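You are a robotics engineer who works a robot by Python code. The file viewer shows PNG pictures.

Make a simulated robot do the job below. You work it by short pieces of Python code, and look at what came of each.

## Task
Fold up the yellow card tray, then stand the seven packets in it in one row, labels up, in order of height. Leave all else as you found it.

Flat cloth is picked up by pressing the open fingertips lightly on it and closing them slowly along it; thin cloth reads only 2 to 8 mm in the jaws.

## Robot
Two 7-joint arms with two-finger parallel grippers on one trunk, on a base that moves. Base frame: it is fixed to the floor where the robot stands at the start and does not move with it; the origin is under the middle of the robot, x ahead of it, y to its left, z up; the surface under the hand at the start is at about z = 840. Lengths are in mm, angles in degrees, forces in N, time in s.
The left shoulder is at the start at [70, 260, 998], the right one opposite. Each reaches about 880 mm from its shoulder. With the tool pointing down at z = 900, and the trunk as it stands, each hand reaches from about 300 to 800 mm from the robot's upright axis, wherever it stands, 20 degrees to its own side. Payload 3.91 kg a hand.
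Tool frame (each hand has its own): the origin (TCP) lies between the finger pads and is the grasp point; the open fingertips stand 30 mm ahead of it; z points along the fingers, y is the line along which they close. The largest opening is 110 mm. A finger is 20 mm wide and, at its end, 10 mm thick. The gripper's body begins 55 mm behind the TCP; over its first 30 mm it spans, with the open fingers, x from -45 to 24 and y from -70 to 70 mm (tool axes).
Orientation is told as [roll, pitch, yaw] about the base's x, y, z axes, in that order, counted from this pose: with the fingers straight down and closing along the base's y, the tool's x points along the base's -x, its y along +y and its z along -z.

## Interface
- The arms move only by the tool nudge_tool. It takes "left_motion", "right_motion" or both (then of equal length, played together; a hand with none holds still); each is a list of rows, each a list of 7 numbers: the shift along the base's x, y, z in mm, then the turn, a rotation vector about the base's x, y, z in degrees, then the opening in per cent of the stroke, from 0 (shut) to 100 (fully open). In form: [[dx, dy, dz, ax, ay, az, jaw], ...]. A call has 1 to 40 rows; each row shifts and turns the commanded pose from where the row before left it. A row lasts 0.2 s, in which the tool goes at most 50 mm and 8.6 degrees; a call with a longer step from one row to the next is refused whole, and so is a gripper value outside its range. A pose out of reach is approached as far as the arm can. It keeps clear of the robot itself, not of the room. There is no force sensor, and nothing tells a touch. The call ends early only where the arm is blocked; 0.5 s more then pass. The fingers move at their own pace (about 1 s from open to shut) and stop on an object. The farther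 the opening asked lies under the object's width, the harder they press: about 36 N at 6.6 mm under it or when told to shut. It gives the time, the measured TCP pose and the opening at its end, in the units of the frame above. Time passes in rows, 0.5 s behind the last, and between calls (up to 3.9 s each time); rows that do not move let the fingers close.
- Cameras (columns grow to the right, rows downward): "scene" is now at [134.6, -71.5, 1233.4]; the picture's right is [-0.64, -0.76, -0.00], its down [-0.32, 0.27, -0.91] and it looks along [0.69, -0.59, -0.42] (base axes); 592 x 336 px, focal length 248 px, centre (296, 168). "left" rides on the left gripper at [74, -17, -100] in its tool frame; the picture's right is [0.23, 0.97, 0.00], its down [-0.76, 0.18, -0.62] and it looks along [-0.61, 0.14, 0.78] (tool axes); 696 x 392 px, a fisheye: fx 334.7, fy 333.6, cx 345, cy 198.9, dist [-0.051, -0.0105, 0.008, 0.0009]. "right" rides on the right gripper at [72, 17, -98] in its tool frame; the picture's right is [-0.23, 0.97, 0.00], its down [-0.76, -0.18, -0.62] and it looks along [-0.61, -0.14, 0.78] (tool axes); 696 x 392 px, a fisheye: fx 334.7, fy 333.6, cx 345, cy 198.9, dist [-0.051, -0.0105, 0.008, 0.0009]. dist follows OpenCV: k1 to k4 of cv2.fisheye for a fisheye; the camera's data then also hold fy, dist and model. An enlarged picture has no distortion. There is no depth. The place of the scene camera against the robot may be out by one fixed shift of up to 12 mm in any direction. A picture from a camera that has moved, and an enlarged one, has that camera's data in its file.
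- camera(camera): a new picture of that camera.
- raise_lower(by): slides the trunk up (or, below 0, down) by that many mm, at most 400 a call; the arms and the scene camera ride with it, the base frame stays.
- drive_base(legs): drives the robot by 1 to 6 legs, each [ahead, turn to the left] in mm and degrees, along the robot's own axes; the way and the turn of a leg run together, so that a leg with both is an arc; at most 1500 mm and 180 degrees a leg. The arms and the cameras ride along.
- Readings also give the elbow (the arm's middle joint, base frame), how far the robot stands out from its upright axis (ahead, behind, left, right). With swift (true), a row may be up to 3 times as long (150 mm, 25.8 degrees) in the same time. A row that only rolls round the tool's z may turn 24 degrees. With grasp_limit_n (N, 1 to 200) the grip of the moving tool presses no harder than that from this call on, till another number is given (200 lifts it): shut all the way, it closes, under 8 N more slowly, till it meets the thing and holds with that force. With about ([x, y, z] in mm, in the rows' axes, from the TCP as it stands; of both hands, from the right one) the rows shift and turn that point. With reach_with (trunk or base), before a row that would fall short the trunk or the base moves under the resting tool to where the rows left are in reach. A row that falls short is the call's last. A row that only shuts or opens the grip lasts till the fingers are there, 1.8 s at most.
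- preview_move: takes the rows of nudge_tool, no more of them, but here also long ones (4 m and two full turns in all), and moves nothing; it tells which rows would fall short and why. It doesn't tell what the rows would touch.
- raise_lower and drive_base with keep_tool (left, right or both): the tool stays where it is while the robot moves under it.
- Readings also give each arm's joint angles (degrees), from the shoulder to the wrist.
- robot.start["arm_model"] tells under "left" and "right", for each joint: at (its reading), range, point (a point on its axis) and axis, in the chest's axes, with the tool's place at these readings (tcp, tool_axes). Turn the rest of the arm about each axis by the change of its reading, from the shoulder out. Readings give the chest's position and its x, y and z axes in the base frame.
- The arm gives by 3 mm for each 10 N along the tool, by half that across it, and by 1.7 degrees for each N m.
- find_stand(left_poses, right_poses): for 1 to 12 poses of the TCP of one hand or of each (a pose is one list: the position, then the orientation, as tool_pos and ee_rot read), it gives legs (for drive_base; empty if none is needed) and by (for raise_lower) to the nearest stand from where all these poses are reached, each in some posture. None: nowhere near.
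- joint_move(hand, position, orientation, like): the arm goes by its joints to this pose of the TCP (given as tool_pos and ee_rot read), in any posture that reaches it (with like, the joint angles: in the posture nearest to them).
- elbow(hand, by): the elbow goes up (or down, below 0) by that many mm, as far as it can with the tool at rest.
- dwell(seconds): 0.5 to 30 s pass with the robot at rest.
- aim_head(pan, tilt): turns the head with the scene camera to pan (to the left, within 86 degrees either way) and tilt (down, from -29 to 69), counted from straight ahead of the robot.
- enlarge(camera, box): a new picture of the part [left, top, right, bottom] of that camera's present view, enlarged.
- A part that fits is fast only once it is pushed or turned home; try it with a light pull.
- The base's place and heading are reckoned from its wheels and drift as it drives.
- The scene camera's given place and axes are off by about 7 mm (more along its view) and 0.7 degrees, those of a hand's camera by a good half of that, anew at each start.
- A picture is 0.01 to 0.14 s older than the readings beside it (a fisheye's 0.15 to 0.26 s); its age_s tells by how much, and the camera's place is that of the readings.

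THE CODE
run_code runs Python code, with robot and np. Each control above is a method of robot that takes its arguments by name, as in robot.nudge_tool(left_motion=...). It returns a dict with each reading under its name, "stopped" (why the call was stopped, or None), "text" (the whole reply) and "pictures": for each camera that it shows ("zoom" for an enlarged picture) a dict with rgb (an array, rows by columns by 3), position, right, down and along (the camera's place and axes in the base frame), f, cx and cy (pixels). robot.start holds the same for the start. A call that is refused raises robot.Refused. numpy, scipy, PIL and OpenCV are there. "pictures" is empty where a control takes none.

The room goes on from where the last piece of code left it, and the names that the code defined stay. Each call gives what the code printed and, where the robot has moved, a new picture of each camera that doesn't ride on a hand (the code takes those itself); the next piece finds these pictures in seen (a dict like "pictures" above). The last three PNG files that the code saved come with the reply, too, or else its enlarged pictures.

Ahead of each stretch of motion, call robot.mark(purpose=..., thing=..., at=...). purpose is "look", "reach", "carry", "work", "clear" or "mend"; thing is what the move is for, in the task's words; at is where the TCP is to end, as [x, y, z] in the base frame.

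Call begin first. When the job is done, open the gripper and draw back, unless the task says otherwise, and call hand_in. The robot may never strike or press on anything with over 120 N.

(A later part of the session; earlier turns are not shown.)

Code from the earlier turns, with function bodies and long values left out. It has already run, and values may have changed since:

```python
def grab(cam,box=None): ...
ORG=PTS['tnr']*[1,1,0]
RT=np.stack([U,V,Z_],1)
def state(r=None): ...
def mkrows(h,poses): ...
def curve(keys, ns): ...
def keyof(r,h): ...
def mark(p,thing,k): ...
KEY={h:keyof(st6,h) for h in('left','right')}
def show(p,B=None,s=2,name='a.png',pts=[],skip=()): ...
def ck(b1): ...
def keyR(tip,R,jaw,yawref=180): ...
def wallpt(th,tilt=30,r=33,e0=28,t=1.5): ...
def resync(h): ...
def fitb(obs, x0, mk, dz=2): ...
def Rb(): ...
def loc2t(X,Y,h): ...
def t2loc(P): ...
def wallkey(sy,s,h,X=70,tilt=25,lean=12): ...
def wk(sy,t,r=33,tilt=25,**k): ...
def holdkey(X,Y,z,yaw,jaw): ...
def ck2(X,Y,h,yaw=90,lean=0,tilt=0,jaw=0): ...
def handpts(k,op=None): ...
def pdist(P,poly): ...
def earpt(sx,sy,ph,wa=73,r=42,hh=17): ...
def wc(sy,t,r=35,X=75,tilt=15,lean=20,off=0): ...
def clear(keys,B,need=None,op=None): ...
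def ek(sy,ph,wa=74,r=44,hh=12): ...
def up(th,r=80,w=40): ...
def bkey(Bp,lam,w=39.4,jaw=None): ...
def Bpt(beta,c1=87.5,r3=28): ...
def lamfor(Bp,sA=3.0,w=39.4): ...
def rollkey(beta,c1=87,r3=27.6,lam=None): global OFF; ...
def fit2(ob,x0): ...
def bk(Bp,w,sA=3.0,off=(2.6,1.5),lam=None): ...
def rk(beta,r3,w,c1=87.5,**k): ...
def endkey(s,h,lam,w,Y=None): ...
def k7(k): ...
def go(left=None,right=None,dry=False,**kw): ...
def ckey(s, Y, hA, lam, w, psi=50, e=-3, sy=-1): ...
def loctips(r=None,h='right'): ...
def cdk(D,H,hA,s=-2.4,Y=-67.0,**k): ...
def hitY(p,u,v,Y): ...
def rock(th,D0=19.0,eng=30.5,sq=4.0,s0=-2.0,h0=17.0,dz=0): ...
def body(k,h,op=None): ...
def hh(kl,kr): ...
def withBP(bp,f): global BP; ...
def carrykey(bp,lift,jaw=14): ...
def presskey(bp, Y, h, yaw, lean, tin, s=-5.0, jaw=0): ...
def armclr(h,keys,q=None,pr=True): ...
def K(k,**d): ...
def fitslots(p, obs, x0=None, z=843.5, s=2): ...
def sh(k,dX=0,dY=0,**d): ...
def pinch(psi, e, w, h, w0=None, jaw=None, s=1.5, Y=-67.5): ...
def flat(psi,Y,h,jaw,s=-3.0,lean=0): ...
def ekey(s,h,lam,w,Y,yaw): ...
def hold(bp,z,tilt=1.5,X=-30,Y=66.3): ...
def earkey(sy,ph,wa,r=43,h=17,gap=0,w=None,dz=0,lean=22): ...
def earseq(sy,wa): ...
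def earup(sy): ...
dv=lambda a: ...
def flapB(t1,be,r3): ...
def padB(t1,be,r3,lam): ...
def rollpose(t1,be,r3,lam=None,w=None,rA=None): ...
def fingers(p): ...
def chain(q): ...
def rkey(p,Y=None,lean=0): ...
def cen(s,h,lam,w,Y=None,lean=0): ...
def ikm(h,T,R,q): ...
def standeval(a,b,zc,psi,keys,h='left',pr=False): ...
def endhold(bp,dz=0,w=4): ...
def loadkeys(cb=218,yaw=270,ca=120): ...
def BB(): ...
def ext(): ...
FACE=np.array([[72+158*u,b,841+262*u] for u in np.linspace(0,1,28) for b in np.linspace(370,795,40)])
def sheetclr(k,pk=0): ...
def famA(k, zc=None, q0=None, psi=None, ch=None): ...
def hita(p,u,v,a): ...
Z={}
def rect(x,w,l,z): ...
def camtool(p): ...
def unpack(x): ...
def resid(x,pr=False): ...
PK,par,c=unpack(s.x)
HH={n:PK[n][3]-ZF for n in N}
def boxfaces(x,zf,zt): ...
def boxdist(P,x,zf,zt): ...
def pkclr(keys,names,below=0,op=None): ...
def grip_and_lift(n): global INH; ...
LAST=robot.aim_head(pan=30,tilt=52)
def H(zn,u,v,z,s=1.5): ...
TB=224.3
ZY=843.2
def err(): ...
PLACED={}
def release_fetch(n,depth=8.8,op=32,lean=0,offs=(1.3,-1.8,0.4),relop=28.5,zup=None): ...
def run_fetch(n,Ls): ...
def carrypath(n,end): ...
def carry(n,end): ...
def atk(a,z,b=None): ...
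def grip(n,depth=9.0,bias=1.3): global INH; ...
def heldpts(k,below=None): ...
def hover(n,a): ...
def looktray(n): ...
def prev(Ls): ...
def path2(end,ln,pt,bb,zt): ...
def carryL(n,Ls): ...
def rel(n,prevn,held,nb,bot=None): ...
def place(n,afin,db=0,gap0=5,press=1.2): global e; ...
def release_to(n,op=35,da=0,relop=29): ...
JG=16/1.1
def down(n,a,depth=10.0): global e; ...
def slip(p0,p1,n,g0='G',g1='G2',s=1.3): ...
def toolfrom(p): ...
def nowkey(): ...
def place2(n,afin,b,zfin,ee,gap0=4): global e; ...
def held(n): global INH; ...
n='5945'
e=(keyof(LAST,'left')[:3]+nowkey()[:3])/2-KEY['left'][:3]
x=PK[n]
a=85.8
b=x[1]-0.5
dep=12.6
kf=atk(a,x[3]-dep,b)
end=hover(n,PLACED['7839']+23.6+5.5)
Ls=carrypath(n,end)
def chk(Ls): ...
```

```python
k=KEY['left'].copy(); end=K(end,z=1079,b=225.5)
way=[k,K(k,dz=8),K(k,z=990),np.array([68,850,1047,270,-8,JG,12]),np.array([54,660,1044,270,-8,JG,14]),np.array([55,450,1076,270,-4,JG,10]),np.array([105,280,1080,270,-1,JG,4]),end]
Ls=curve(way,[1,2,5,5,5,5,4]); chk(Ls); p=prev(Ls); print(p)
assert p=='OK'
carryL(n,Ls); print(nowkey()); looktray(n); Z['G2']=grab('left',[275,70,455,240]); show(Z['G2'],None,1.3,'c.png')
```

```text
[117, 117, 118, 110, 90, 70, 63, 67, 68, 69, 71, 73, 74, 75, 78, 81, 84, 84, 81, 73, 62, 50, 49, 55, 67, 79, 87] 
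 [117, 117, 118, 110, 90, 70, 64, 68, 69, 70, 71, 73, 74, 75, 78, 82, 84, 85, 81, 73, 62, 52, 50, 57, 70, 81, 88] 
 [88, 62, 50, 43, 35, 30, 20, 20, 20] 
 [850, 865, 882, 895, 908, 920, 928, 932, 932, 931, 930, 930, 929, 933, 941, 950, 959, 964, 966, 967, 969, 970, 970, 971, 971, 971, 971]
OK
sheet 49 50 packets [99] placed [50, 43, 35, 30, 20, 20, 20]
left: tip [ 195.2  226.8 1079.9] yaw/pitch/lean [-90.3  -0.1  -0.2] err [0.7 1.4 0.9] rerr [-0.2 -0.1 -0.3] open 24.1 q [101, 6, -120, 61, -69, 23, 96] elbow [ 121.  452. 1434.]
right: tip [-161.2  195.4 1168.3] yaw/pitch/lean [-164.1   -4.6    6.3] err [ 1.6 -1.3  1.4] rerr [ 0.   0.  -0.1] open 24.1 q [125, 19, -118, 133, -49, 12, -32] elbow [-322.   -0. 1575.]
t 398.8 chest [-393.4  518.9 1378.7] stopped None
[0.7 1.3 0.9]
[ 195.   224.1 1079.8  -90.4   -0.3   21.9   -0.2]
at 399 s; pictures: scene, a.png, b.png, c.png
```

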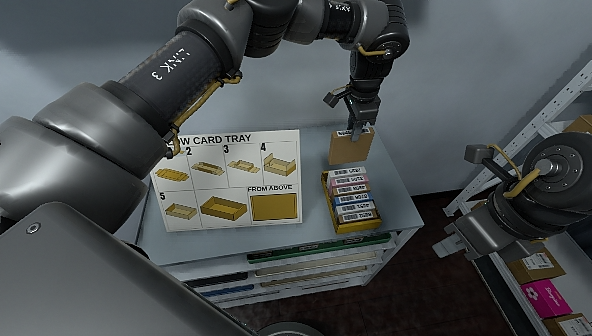

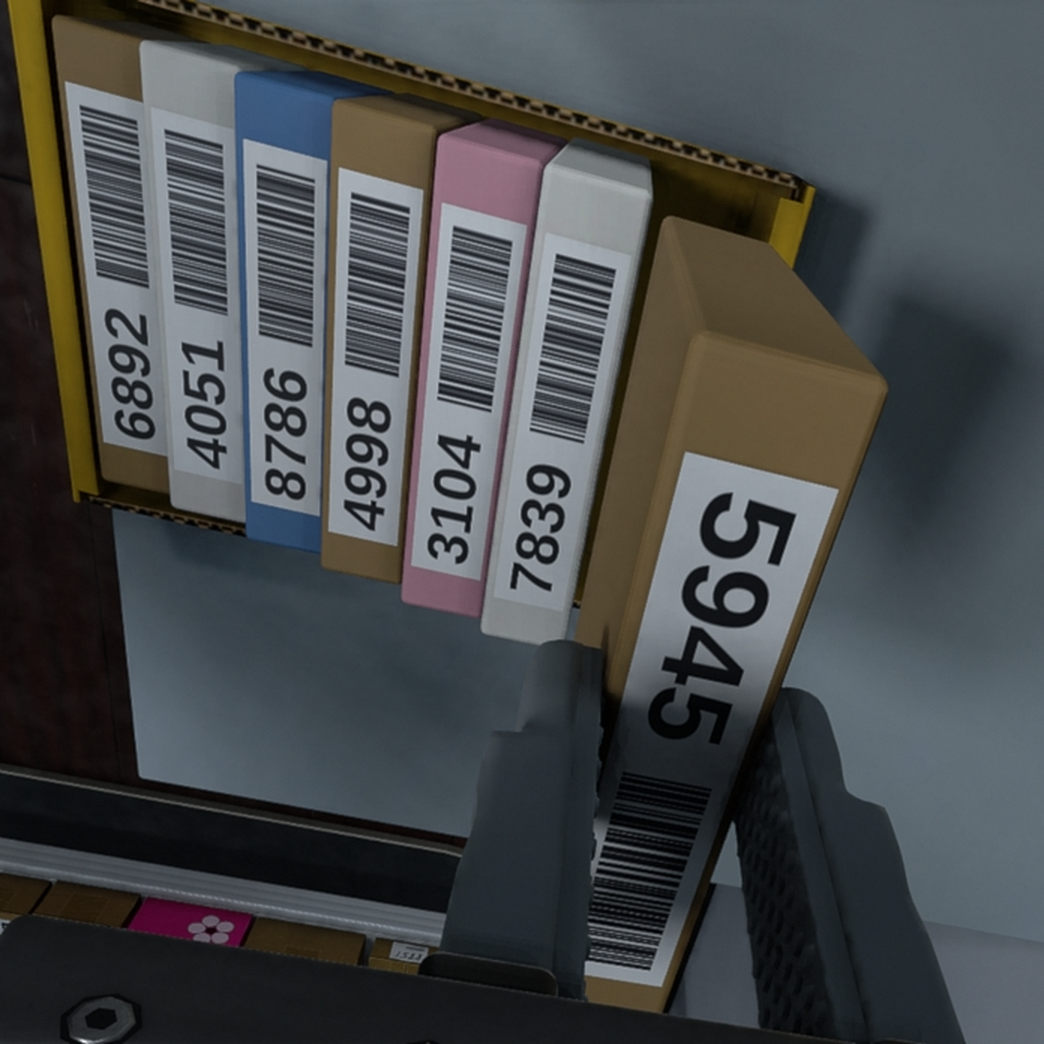

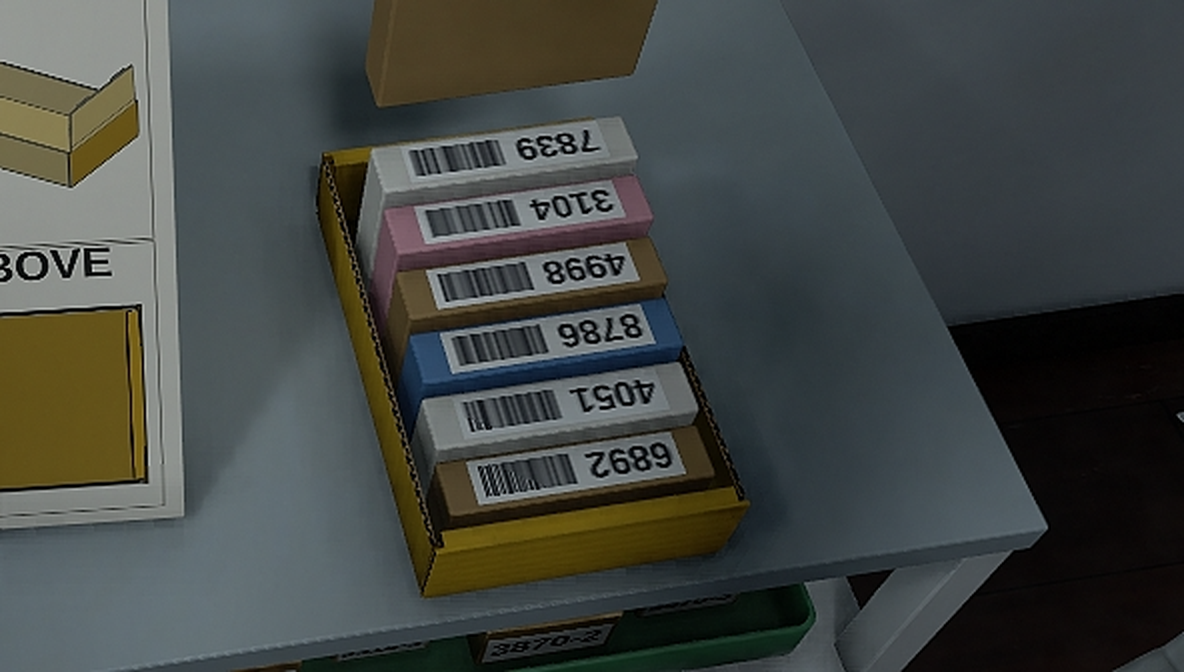

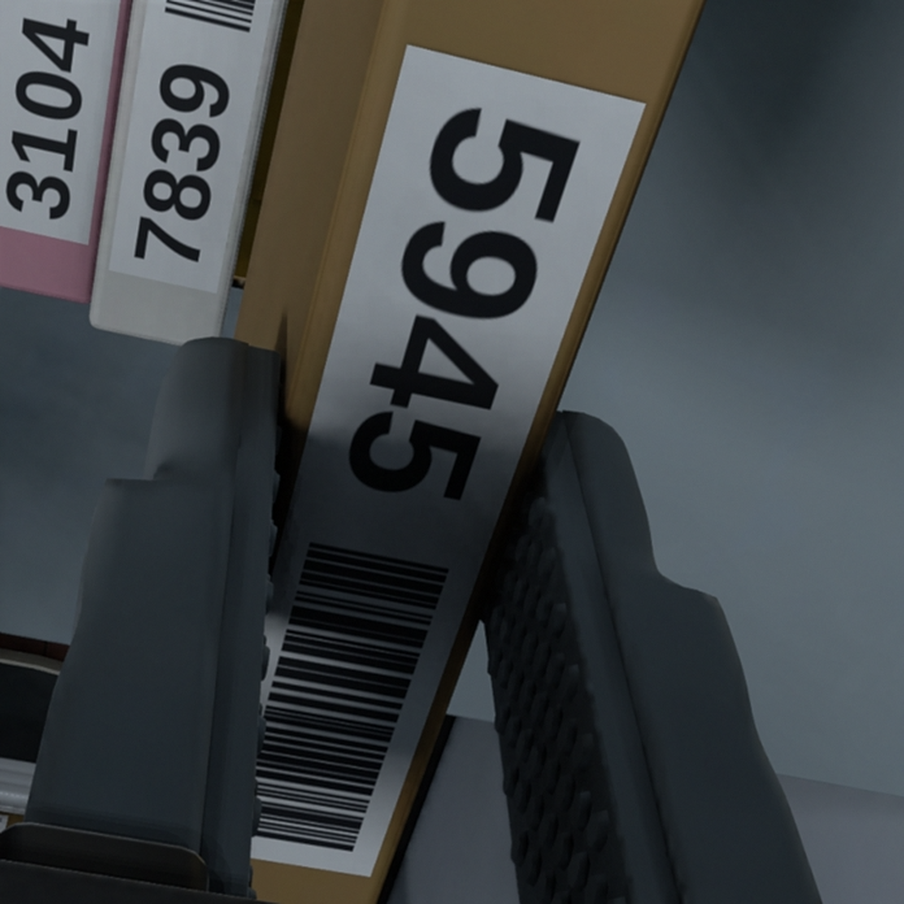

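```python
kn=nowkey(); top=kn[2]+12
a=[H('H',*p,top) for p in [(686,452),(838,488),(663,985)]]; b=[H('H',*p,952.2) for p in[(545,232),(632,255),(495,598),(562,612)]]
print(a,'\n',b,'bottom',H('H',667,215,top-120),H('H',769,243,top-120))
print('7839 far top corner',H('H',652,192,952.2),'3104',[H('H',*p,941.2) for p in[(441,203),(527,225),(411,567),(481,581)]])
print('far wall inner top',H('H',779,198,892),H('H',769,240,892),'outer',H('H',814,187,892),'side',H('H',600,128,892),H('H',230,528,892))
```

```text
[array([ 187. ,  270.5, 1091.8]), array([ 206.1,  270.6, 1091.8]), array([ 206.1,  181.3, 1091.8])] 
 [array([159.6, 270.6, 952.2]), array([179.7, 270.7, 952.2]), array([160.2, 181.2, 952.2]), array([179.3, 181.3, 952.2])] bottom [184.7 281.8 971.8] [206.7 281.8 971.8]
7839 far top corner [181.3 283.3 952.2] 3104 [array([134.7, 269.3, 941.2]), array([154.7, 269.6, 941.2]), array([135. , 179.9, 941.2]), array([155. , 180.3, 941.2])]
far wall inner top [217.2 285.  892. ] [217.5 275.1 892. ] outer [225.7 289.5 892. ] side [166.7 288.9 892. ] [ 68.8 157.4 892. ]
at 399 s; pictures: none, as the robot has not moved
```

```python
e=np.zeros(3); zf=952.3; af=192.4; b=225.5
Ls=curve([KEY['left'],atk(196.3,1062,b),atk(196.3,1005,b),atk(195.3,zf+9,b),atk(af+1,zf+2.2,b),atk(af,zf+0.4,b),atk(af,zf,b)],[1,2,2,1,1,1])
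mark('carry','packet '+n,Ls[-1]); go(left=Ls); state(); kk=nowkey(); print(kk.round(1)); PLACED[n]=kk[0]
Z['U1']=grab('left',[180,0,440,215]); show(Z['U1'],None,1.5,'a.png'); z=grab('scene',[310,150,410,245]); show(z,None,2,'b.png')
```

```text
left: tip [191.9 225.8 951.6] yaw/pitch/lean [-90.1   0.   -0.1] err [-0.5  0.3 -0.7] rerr [-0.1  0.  -0.1] open 24.1 q [86, 2, -124, 50, -61, 18, 92] elbow [ 111.  433. 1344.]
right: tip [-161.4  195.5 1168.5] yaw/pitch/lean [-164.    -4.8    6.1] err [ 1.2 -1.1  1.6] rerr [-0.1 -0.2 -0. ] open 24.1 q [124, 19, -118, 133, -49, 11, -33] elbow [-316.    3. 1578.]
t 400.5 chest [-393.1  518.5 1383.6] stopped None
[190.6 223.5 952.3 -90.2  -0.1  21.9  -0. ]
at 401 s; pictures: scene, a.png, b.png
```

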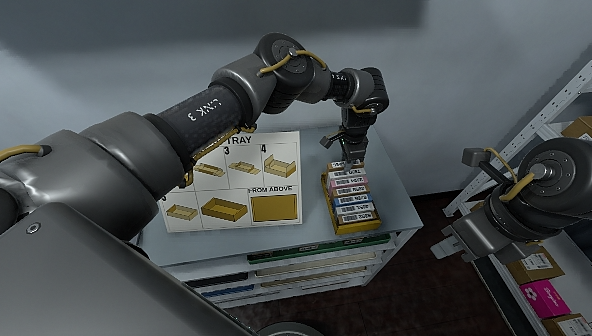

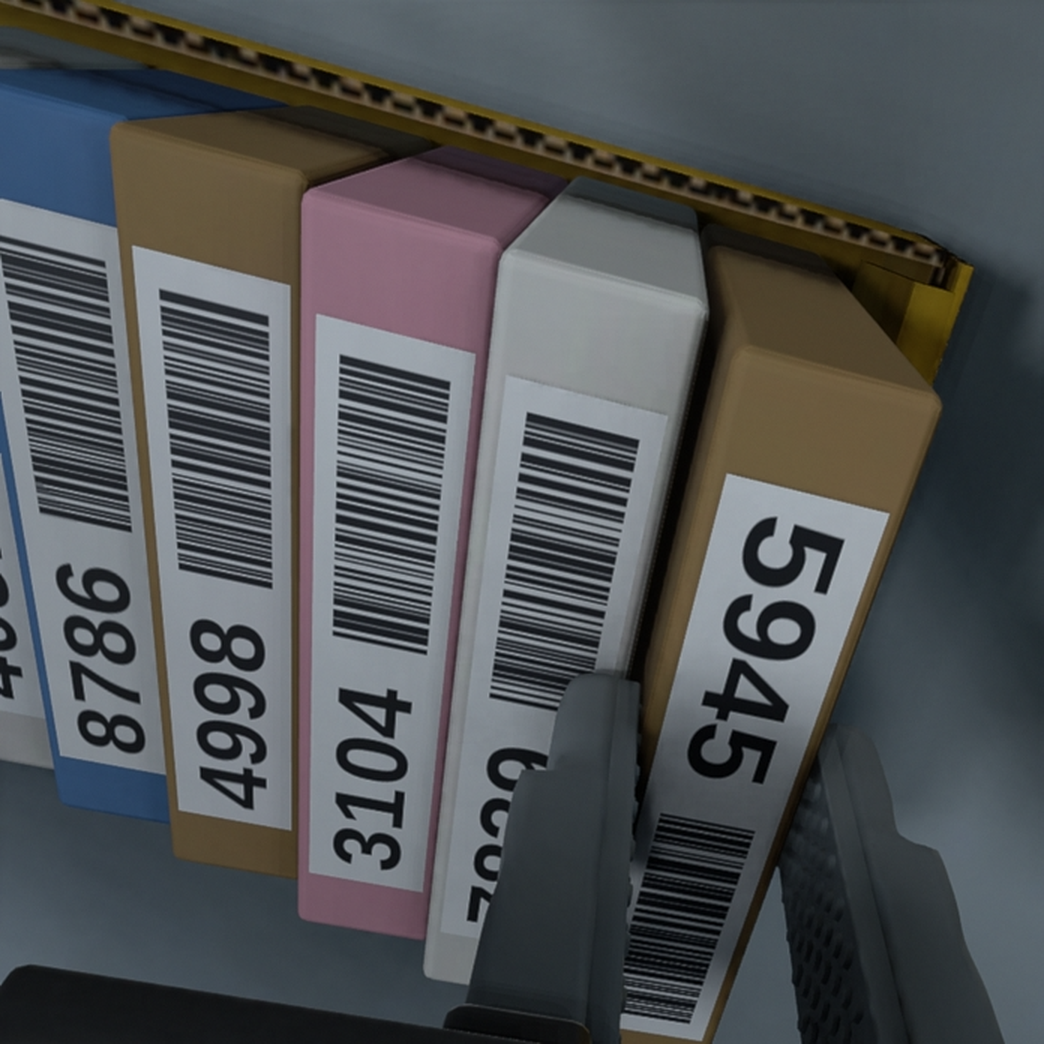

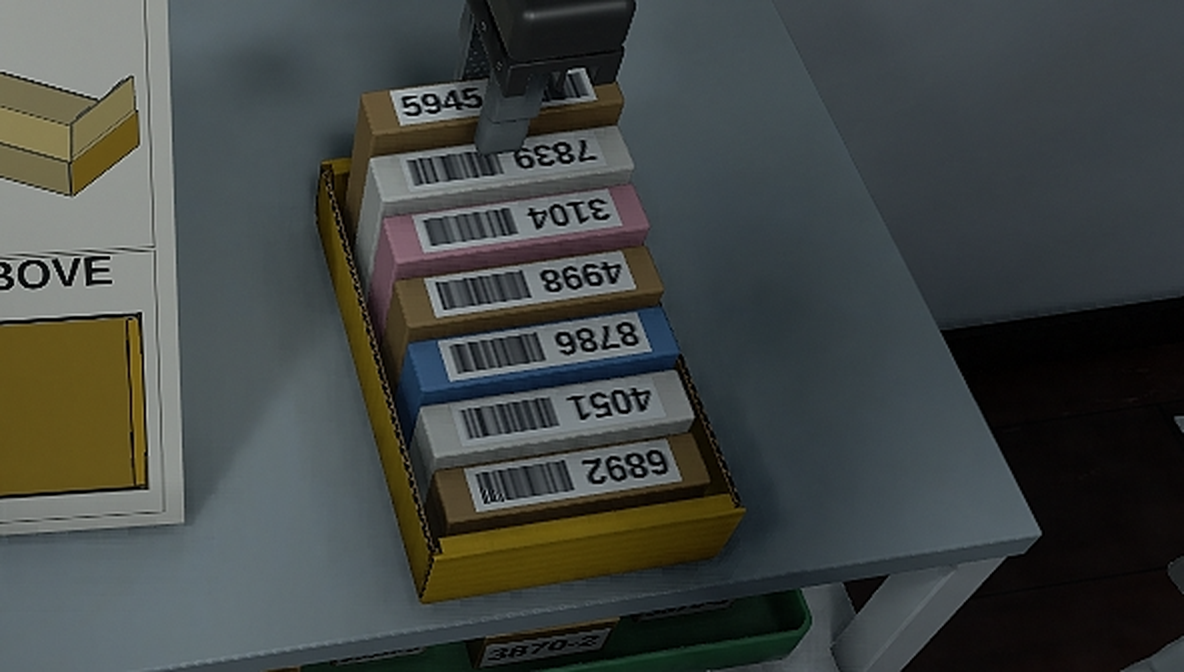

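```python
print('5945',[H('U1',*p,964.2) for p in[(728,474),(889,513),(702,1040)]])
print('7839',[H('U1',*p,952.2) for p in[(508,377),(668,415),(443,933)]])
print('3104',[H('U1',*p,941.2) for p in[(317,314),(476,352),(310,872)]])
print('4998',[H('U1',*p,930.2) for p in[(132,245),(290,284),(179,812)]])
print('far wall',H('U1',913,286,892),H('U1',972,266,892))
```

```text
5945 [array([182.6, 269.7, 964.2]), array([201.8, 269.8, 964.2]), array([201.8, 180.4, 964.2])]
7839 [array([156.1, 271. , 952.2]), array([175.2, 271.3, 952.2]), array([156.3, 183.5, 952.2])]
3104 [array([131.4, 270. , 941.2]), array([150.8, 270.3, 941.2]), array([131.6, 182.4, 941.2])]
4998 [array([105.6, 270. , 930.2]), array([125.1, 270.2, 930.2]), array([105.8, 181.7, 930.2])]
far wall [212.2 285.  892. ] [220.4 289.8 892. ]
at 401 s; pictures: none, as the robot has not moved
```

```python
k=KEY['left'].copy(); ko=K(k,jaw=28/1.1,dz=0.7); j=45
way=[ko,K(ko,dz=30),np.array([130,240,1050,270,-1,j,2]),np.array([10,320,1085,270,-6,j,6]),np.array([-70,420,1100,270,-10,j,10])]
Ls=curve(way,[2,3,4,4])
for q in Ls: q[5]=ko[5] if q[2]<k[2]+16 else j
Ls=[ko,ko,ko]+Ls; print([sheetclr(q) for q in Ls]); p=prev(Ls); print(p); assert p=='OK' and min(sheetclr(q) for q in Ls)>40
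mark('clear','packet 5945',Ls[-1]); go(left=Ls); state()
z=grab('scene',[310,150,410,245]); show(z,None,2,'b.png')
z=grab('left'); show(z,None,1.5,'a.png')
```

```text
[51, 51, 51, 53, 58, 69, 93, 112, 113, 119, 133, 151, 170, 189, 205, 218]
row 16 (row 16: joint 4 at its end (1 is at the shoulder); short by 9.0 mm and 0.0 degrees; the last pose is i
Traceback (most recent call last):
  File "code199", line 5, in <module>
    Ls=[ko,ko,ko]+Ls; print([sheetclr(q) for q in Ls]); p=prev(Ls); print(p); assert p=='OK' and min(sheetclr(q) for q in Ls)>40
                                                                                     ^^^^^^^^^^^^^^^^^^^^^^^^^^^^^^^^^^^^^^^^^^^
AssertionError
at 401 s; pictures: scene
```

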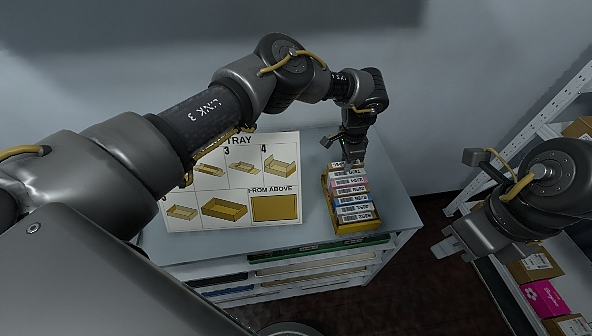

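```python
way=[ko,K(ko,dz=30),np.array([135,240,1045,270,-1,j,2]),np.array([45,320,1070,270,-4,j,6]),np.array([5,410,1075,270,-5,j,10])]
Ls=curve(way,[2,3,3,3])
for q in Ls: q[5]=ko[5] if q[2]<k[2]+16 else j
Ls=[ko,ko,ko]+Ls; print([sheetclr(q) for q in Ls]); p=prev(Ls); print(p); assert p=='OK' and min(sheetclr(q) for q in Ls)>40
mark('clear','packet 5945',Ls[-1]); go(left=Ls); state()
z=grab('scene',[310,150,410,245]); show(z,None,2,'b.png')
z=grab('left'); show(z,None,1.5,'a.png')
```

```text
[51, 51, 51, 54, 58, 68, 89, 110, 104, 105, 115, 126, 137, 142]
OK
left: tip [   6.2  410.4 1074.1] yaw/pitch/lean [-89.9   9.7  -5. ] err [ 1.1  0.4 -0.8] rerr [ 0.  -0.3  0.1] open 49.0 q [99, 33, -107, 132, -66, 1, 135] elbow [ 194.  616. 1422.]
right: tip [-161.5  195.1 1168.3] yaw/pitch/lean [-164.    -4.8    6.2] err [ 1.1 -1.5  1.4] rerr [-0.  -0.2 -0. ] open 24.1 q [124, 19, -118, 133, -49, 11, -33] elbow [-317.    3. 1579.]
t 404.9 chest [-394.1  517.8 1383.5] stopped None
at 405 s; pictures: scene, b.png, a.png
```

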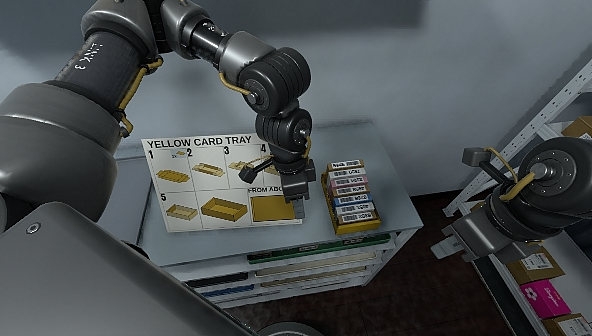

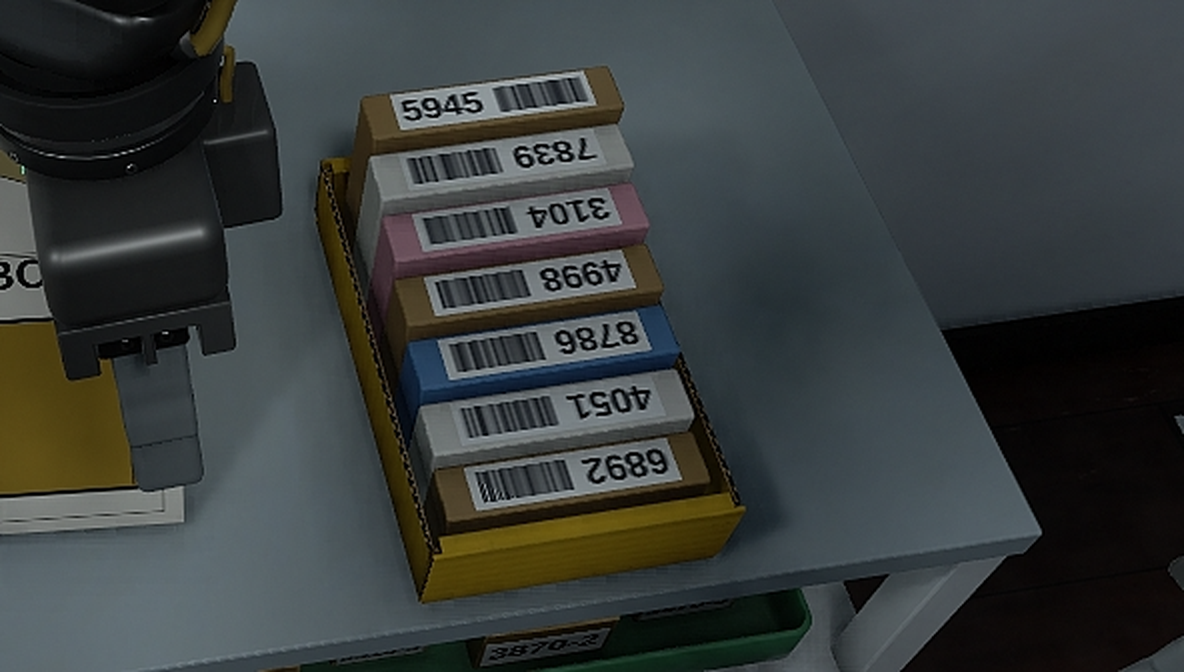

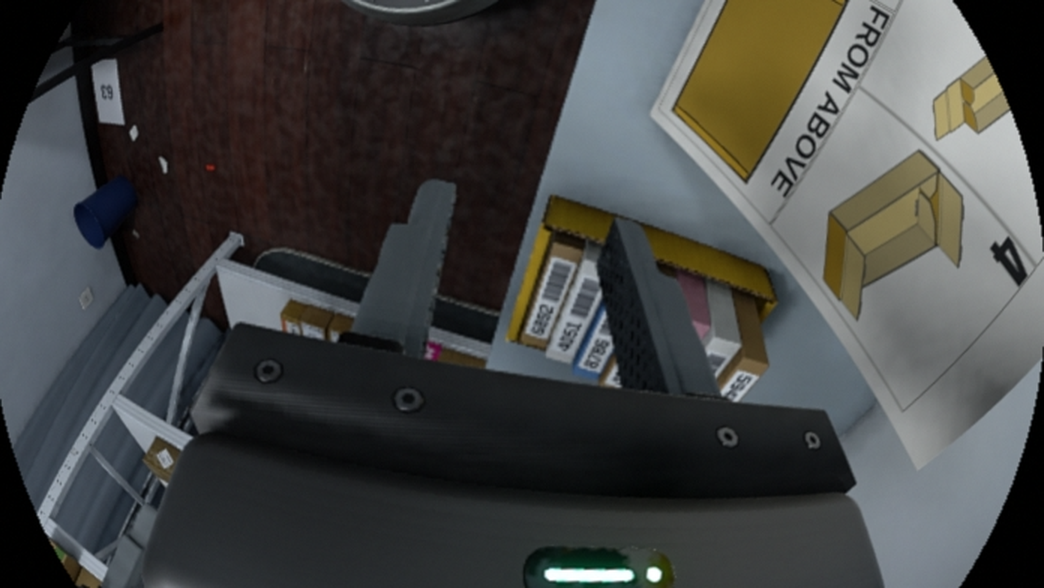

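```python
z=grab('scene',[318,152,392,240]); Z['F']=z
A={'6892':41.5,'4051':65.8,'8786':90.6,'4998':115.5,'3104':141.5,'7839':166.3,'5945':192.2}
B={}
for m in A:
    for i,f in enumerate(boxfaces(np.array([A[m],TB+1.3,0]),ZY,ZY+HH[m])[:1]): B[m+str(i)]=f
show(z,B,2.2,'a.png')
z=grab('left',[325,115,535,275]); show(z,None,1.5,'b.png')
z=grab('right'); show(z,None,1.5,'c.png')
```

```text
at 405 s; pictures: a.png, b.png, c.png
```

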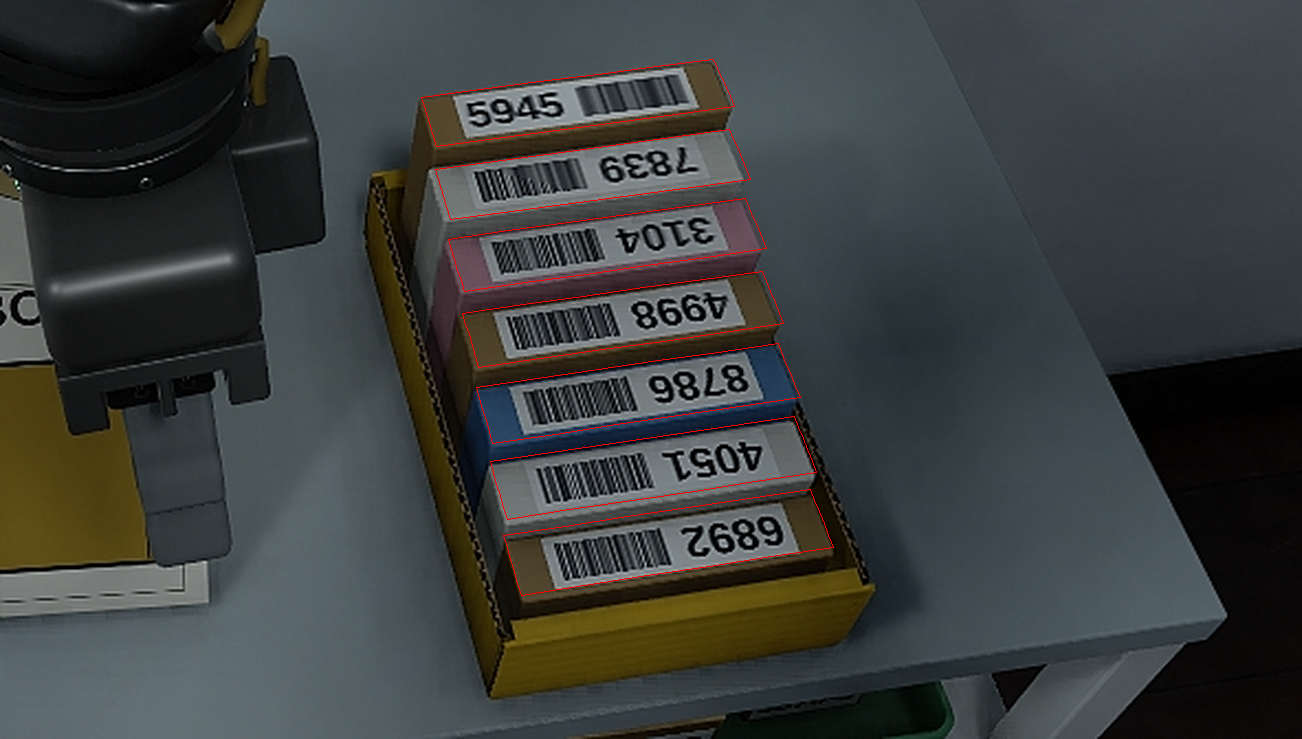

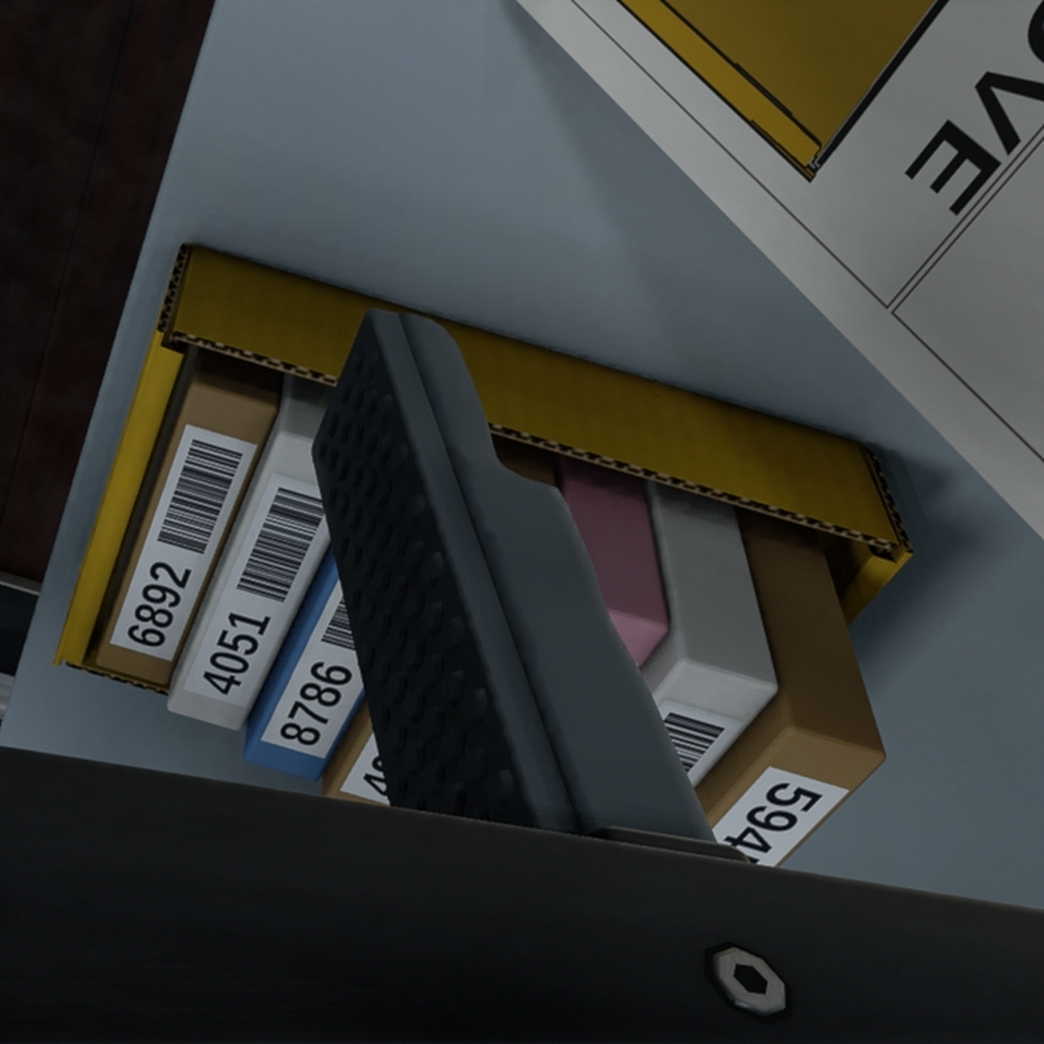

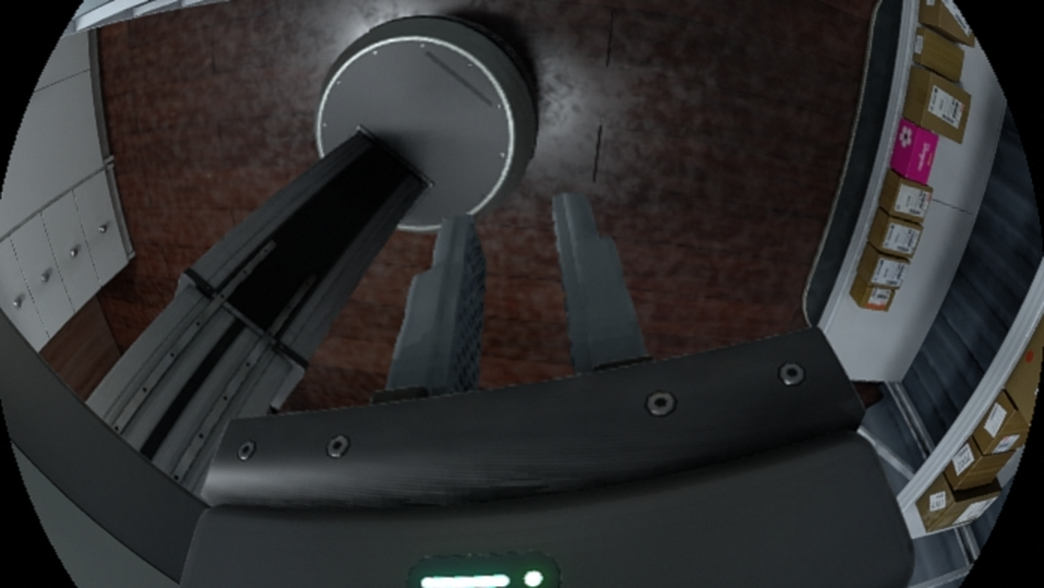

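Request:
hand_in()

```text
Handed in.
```

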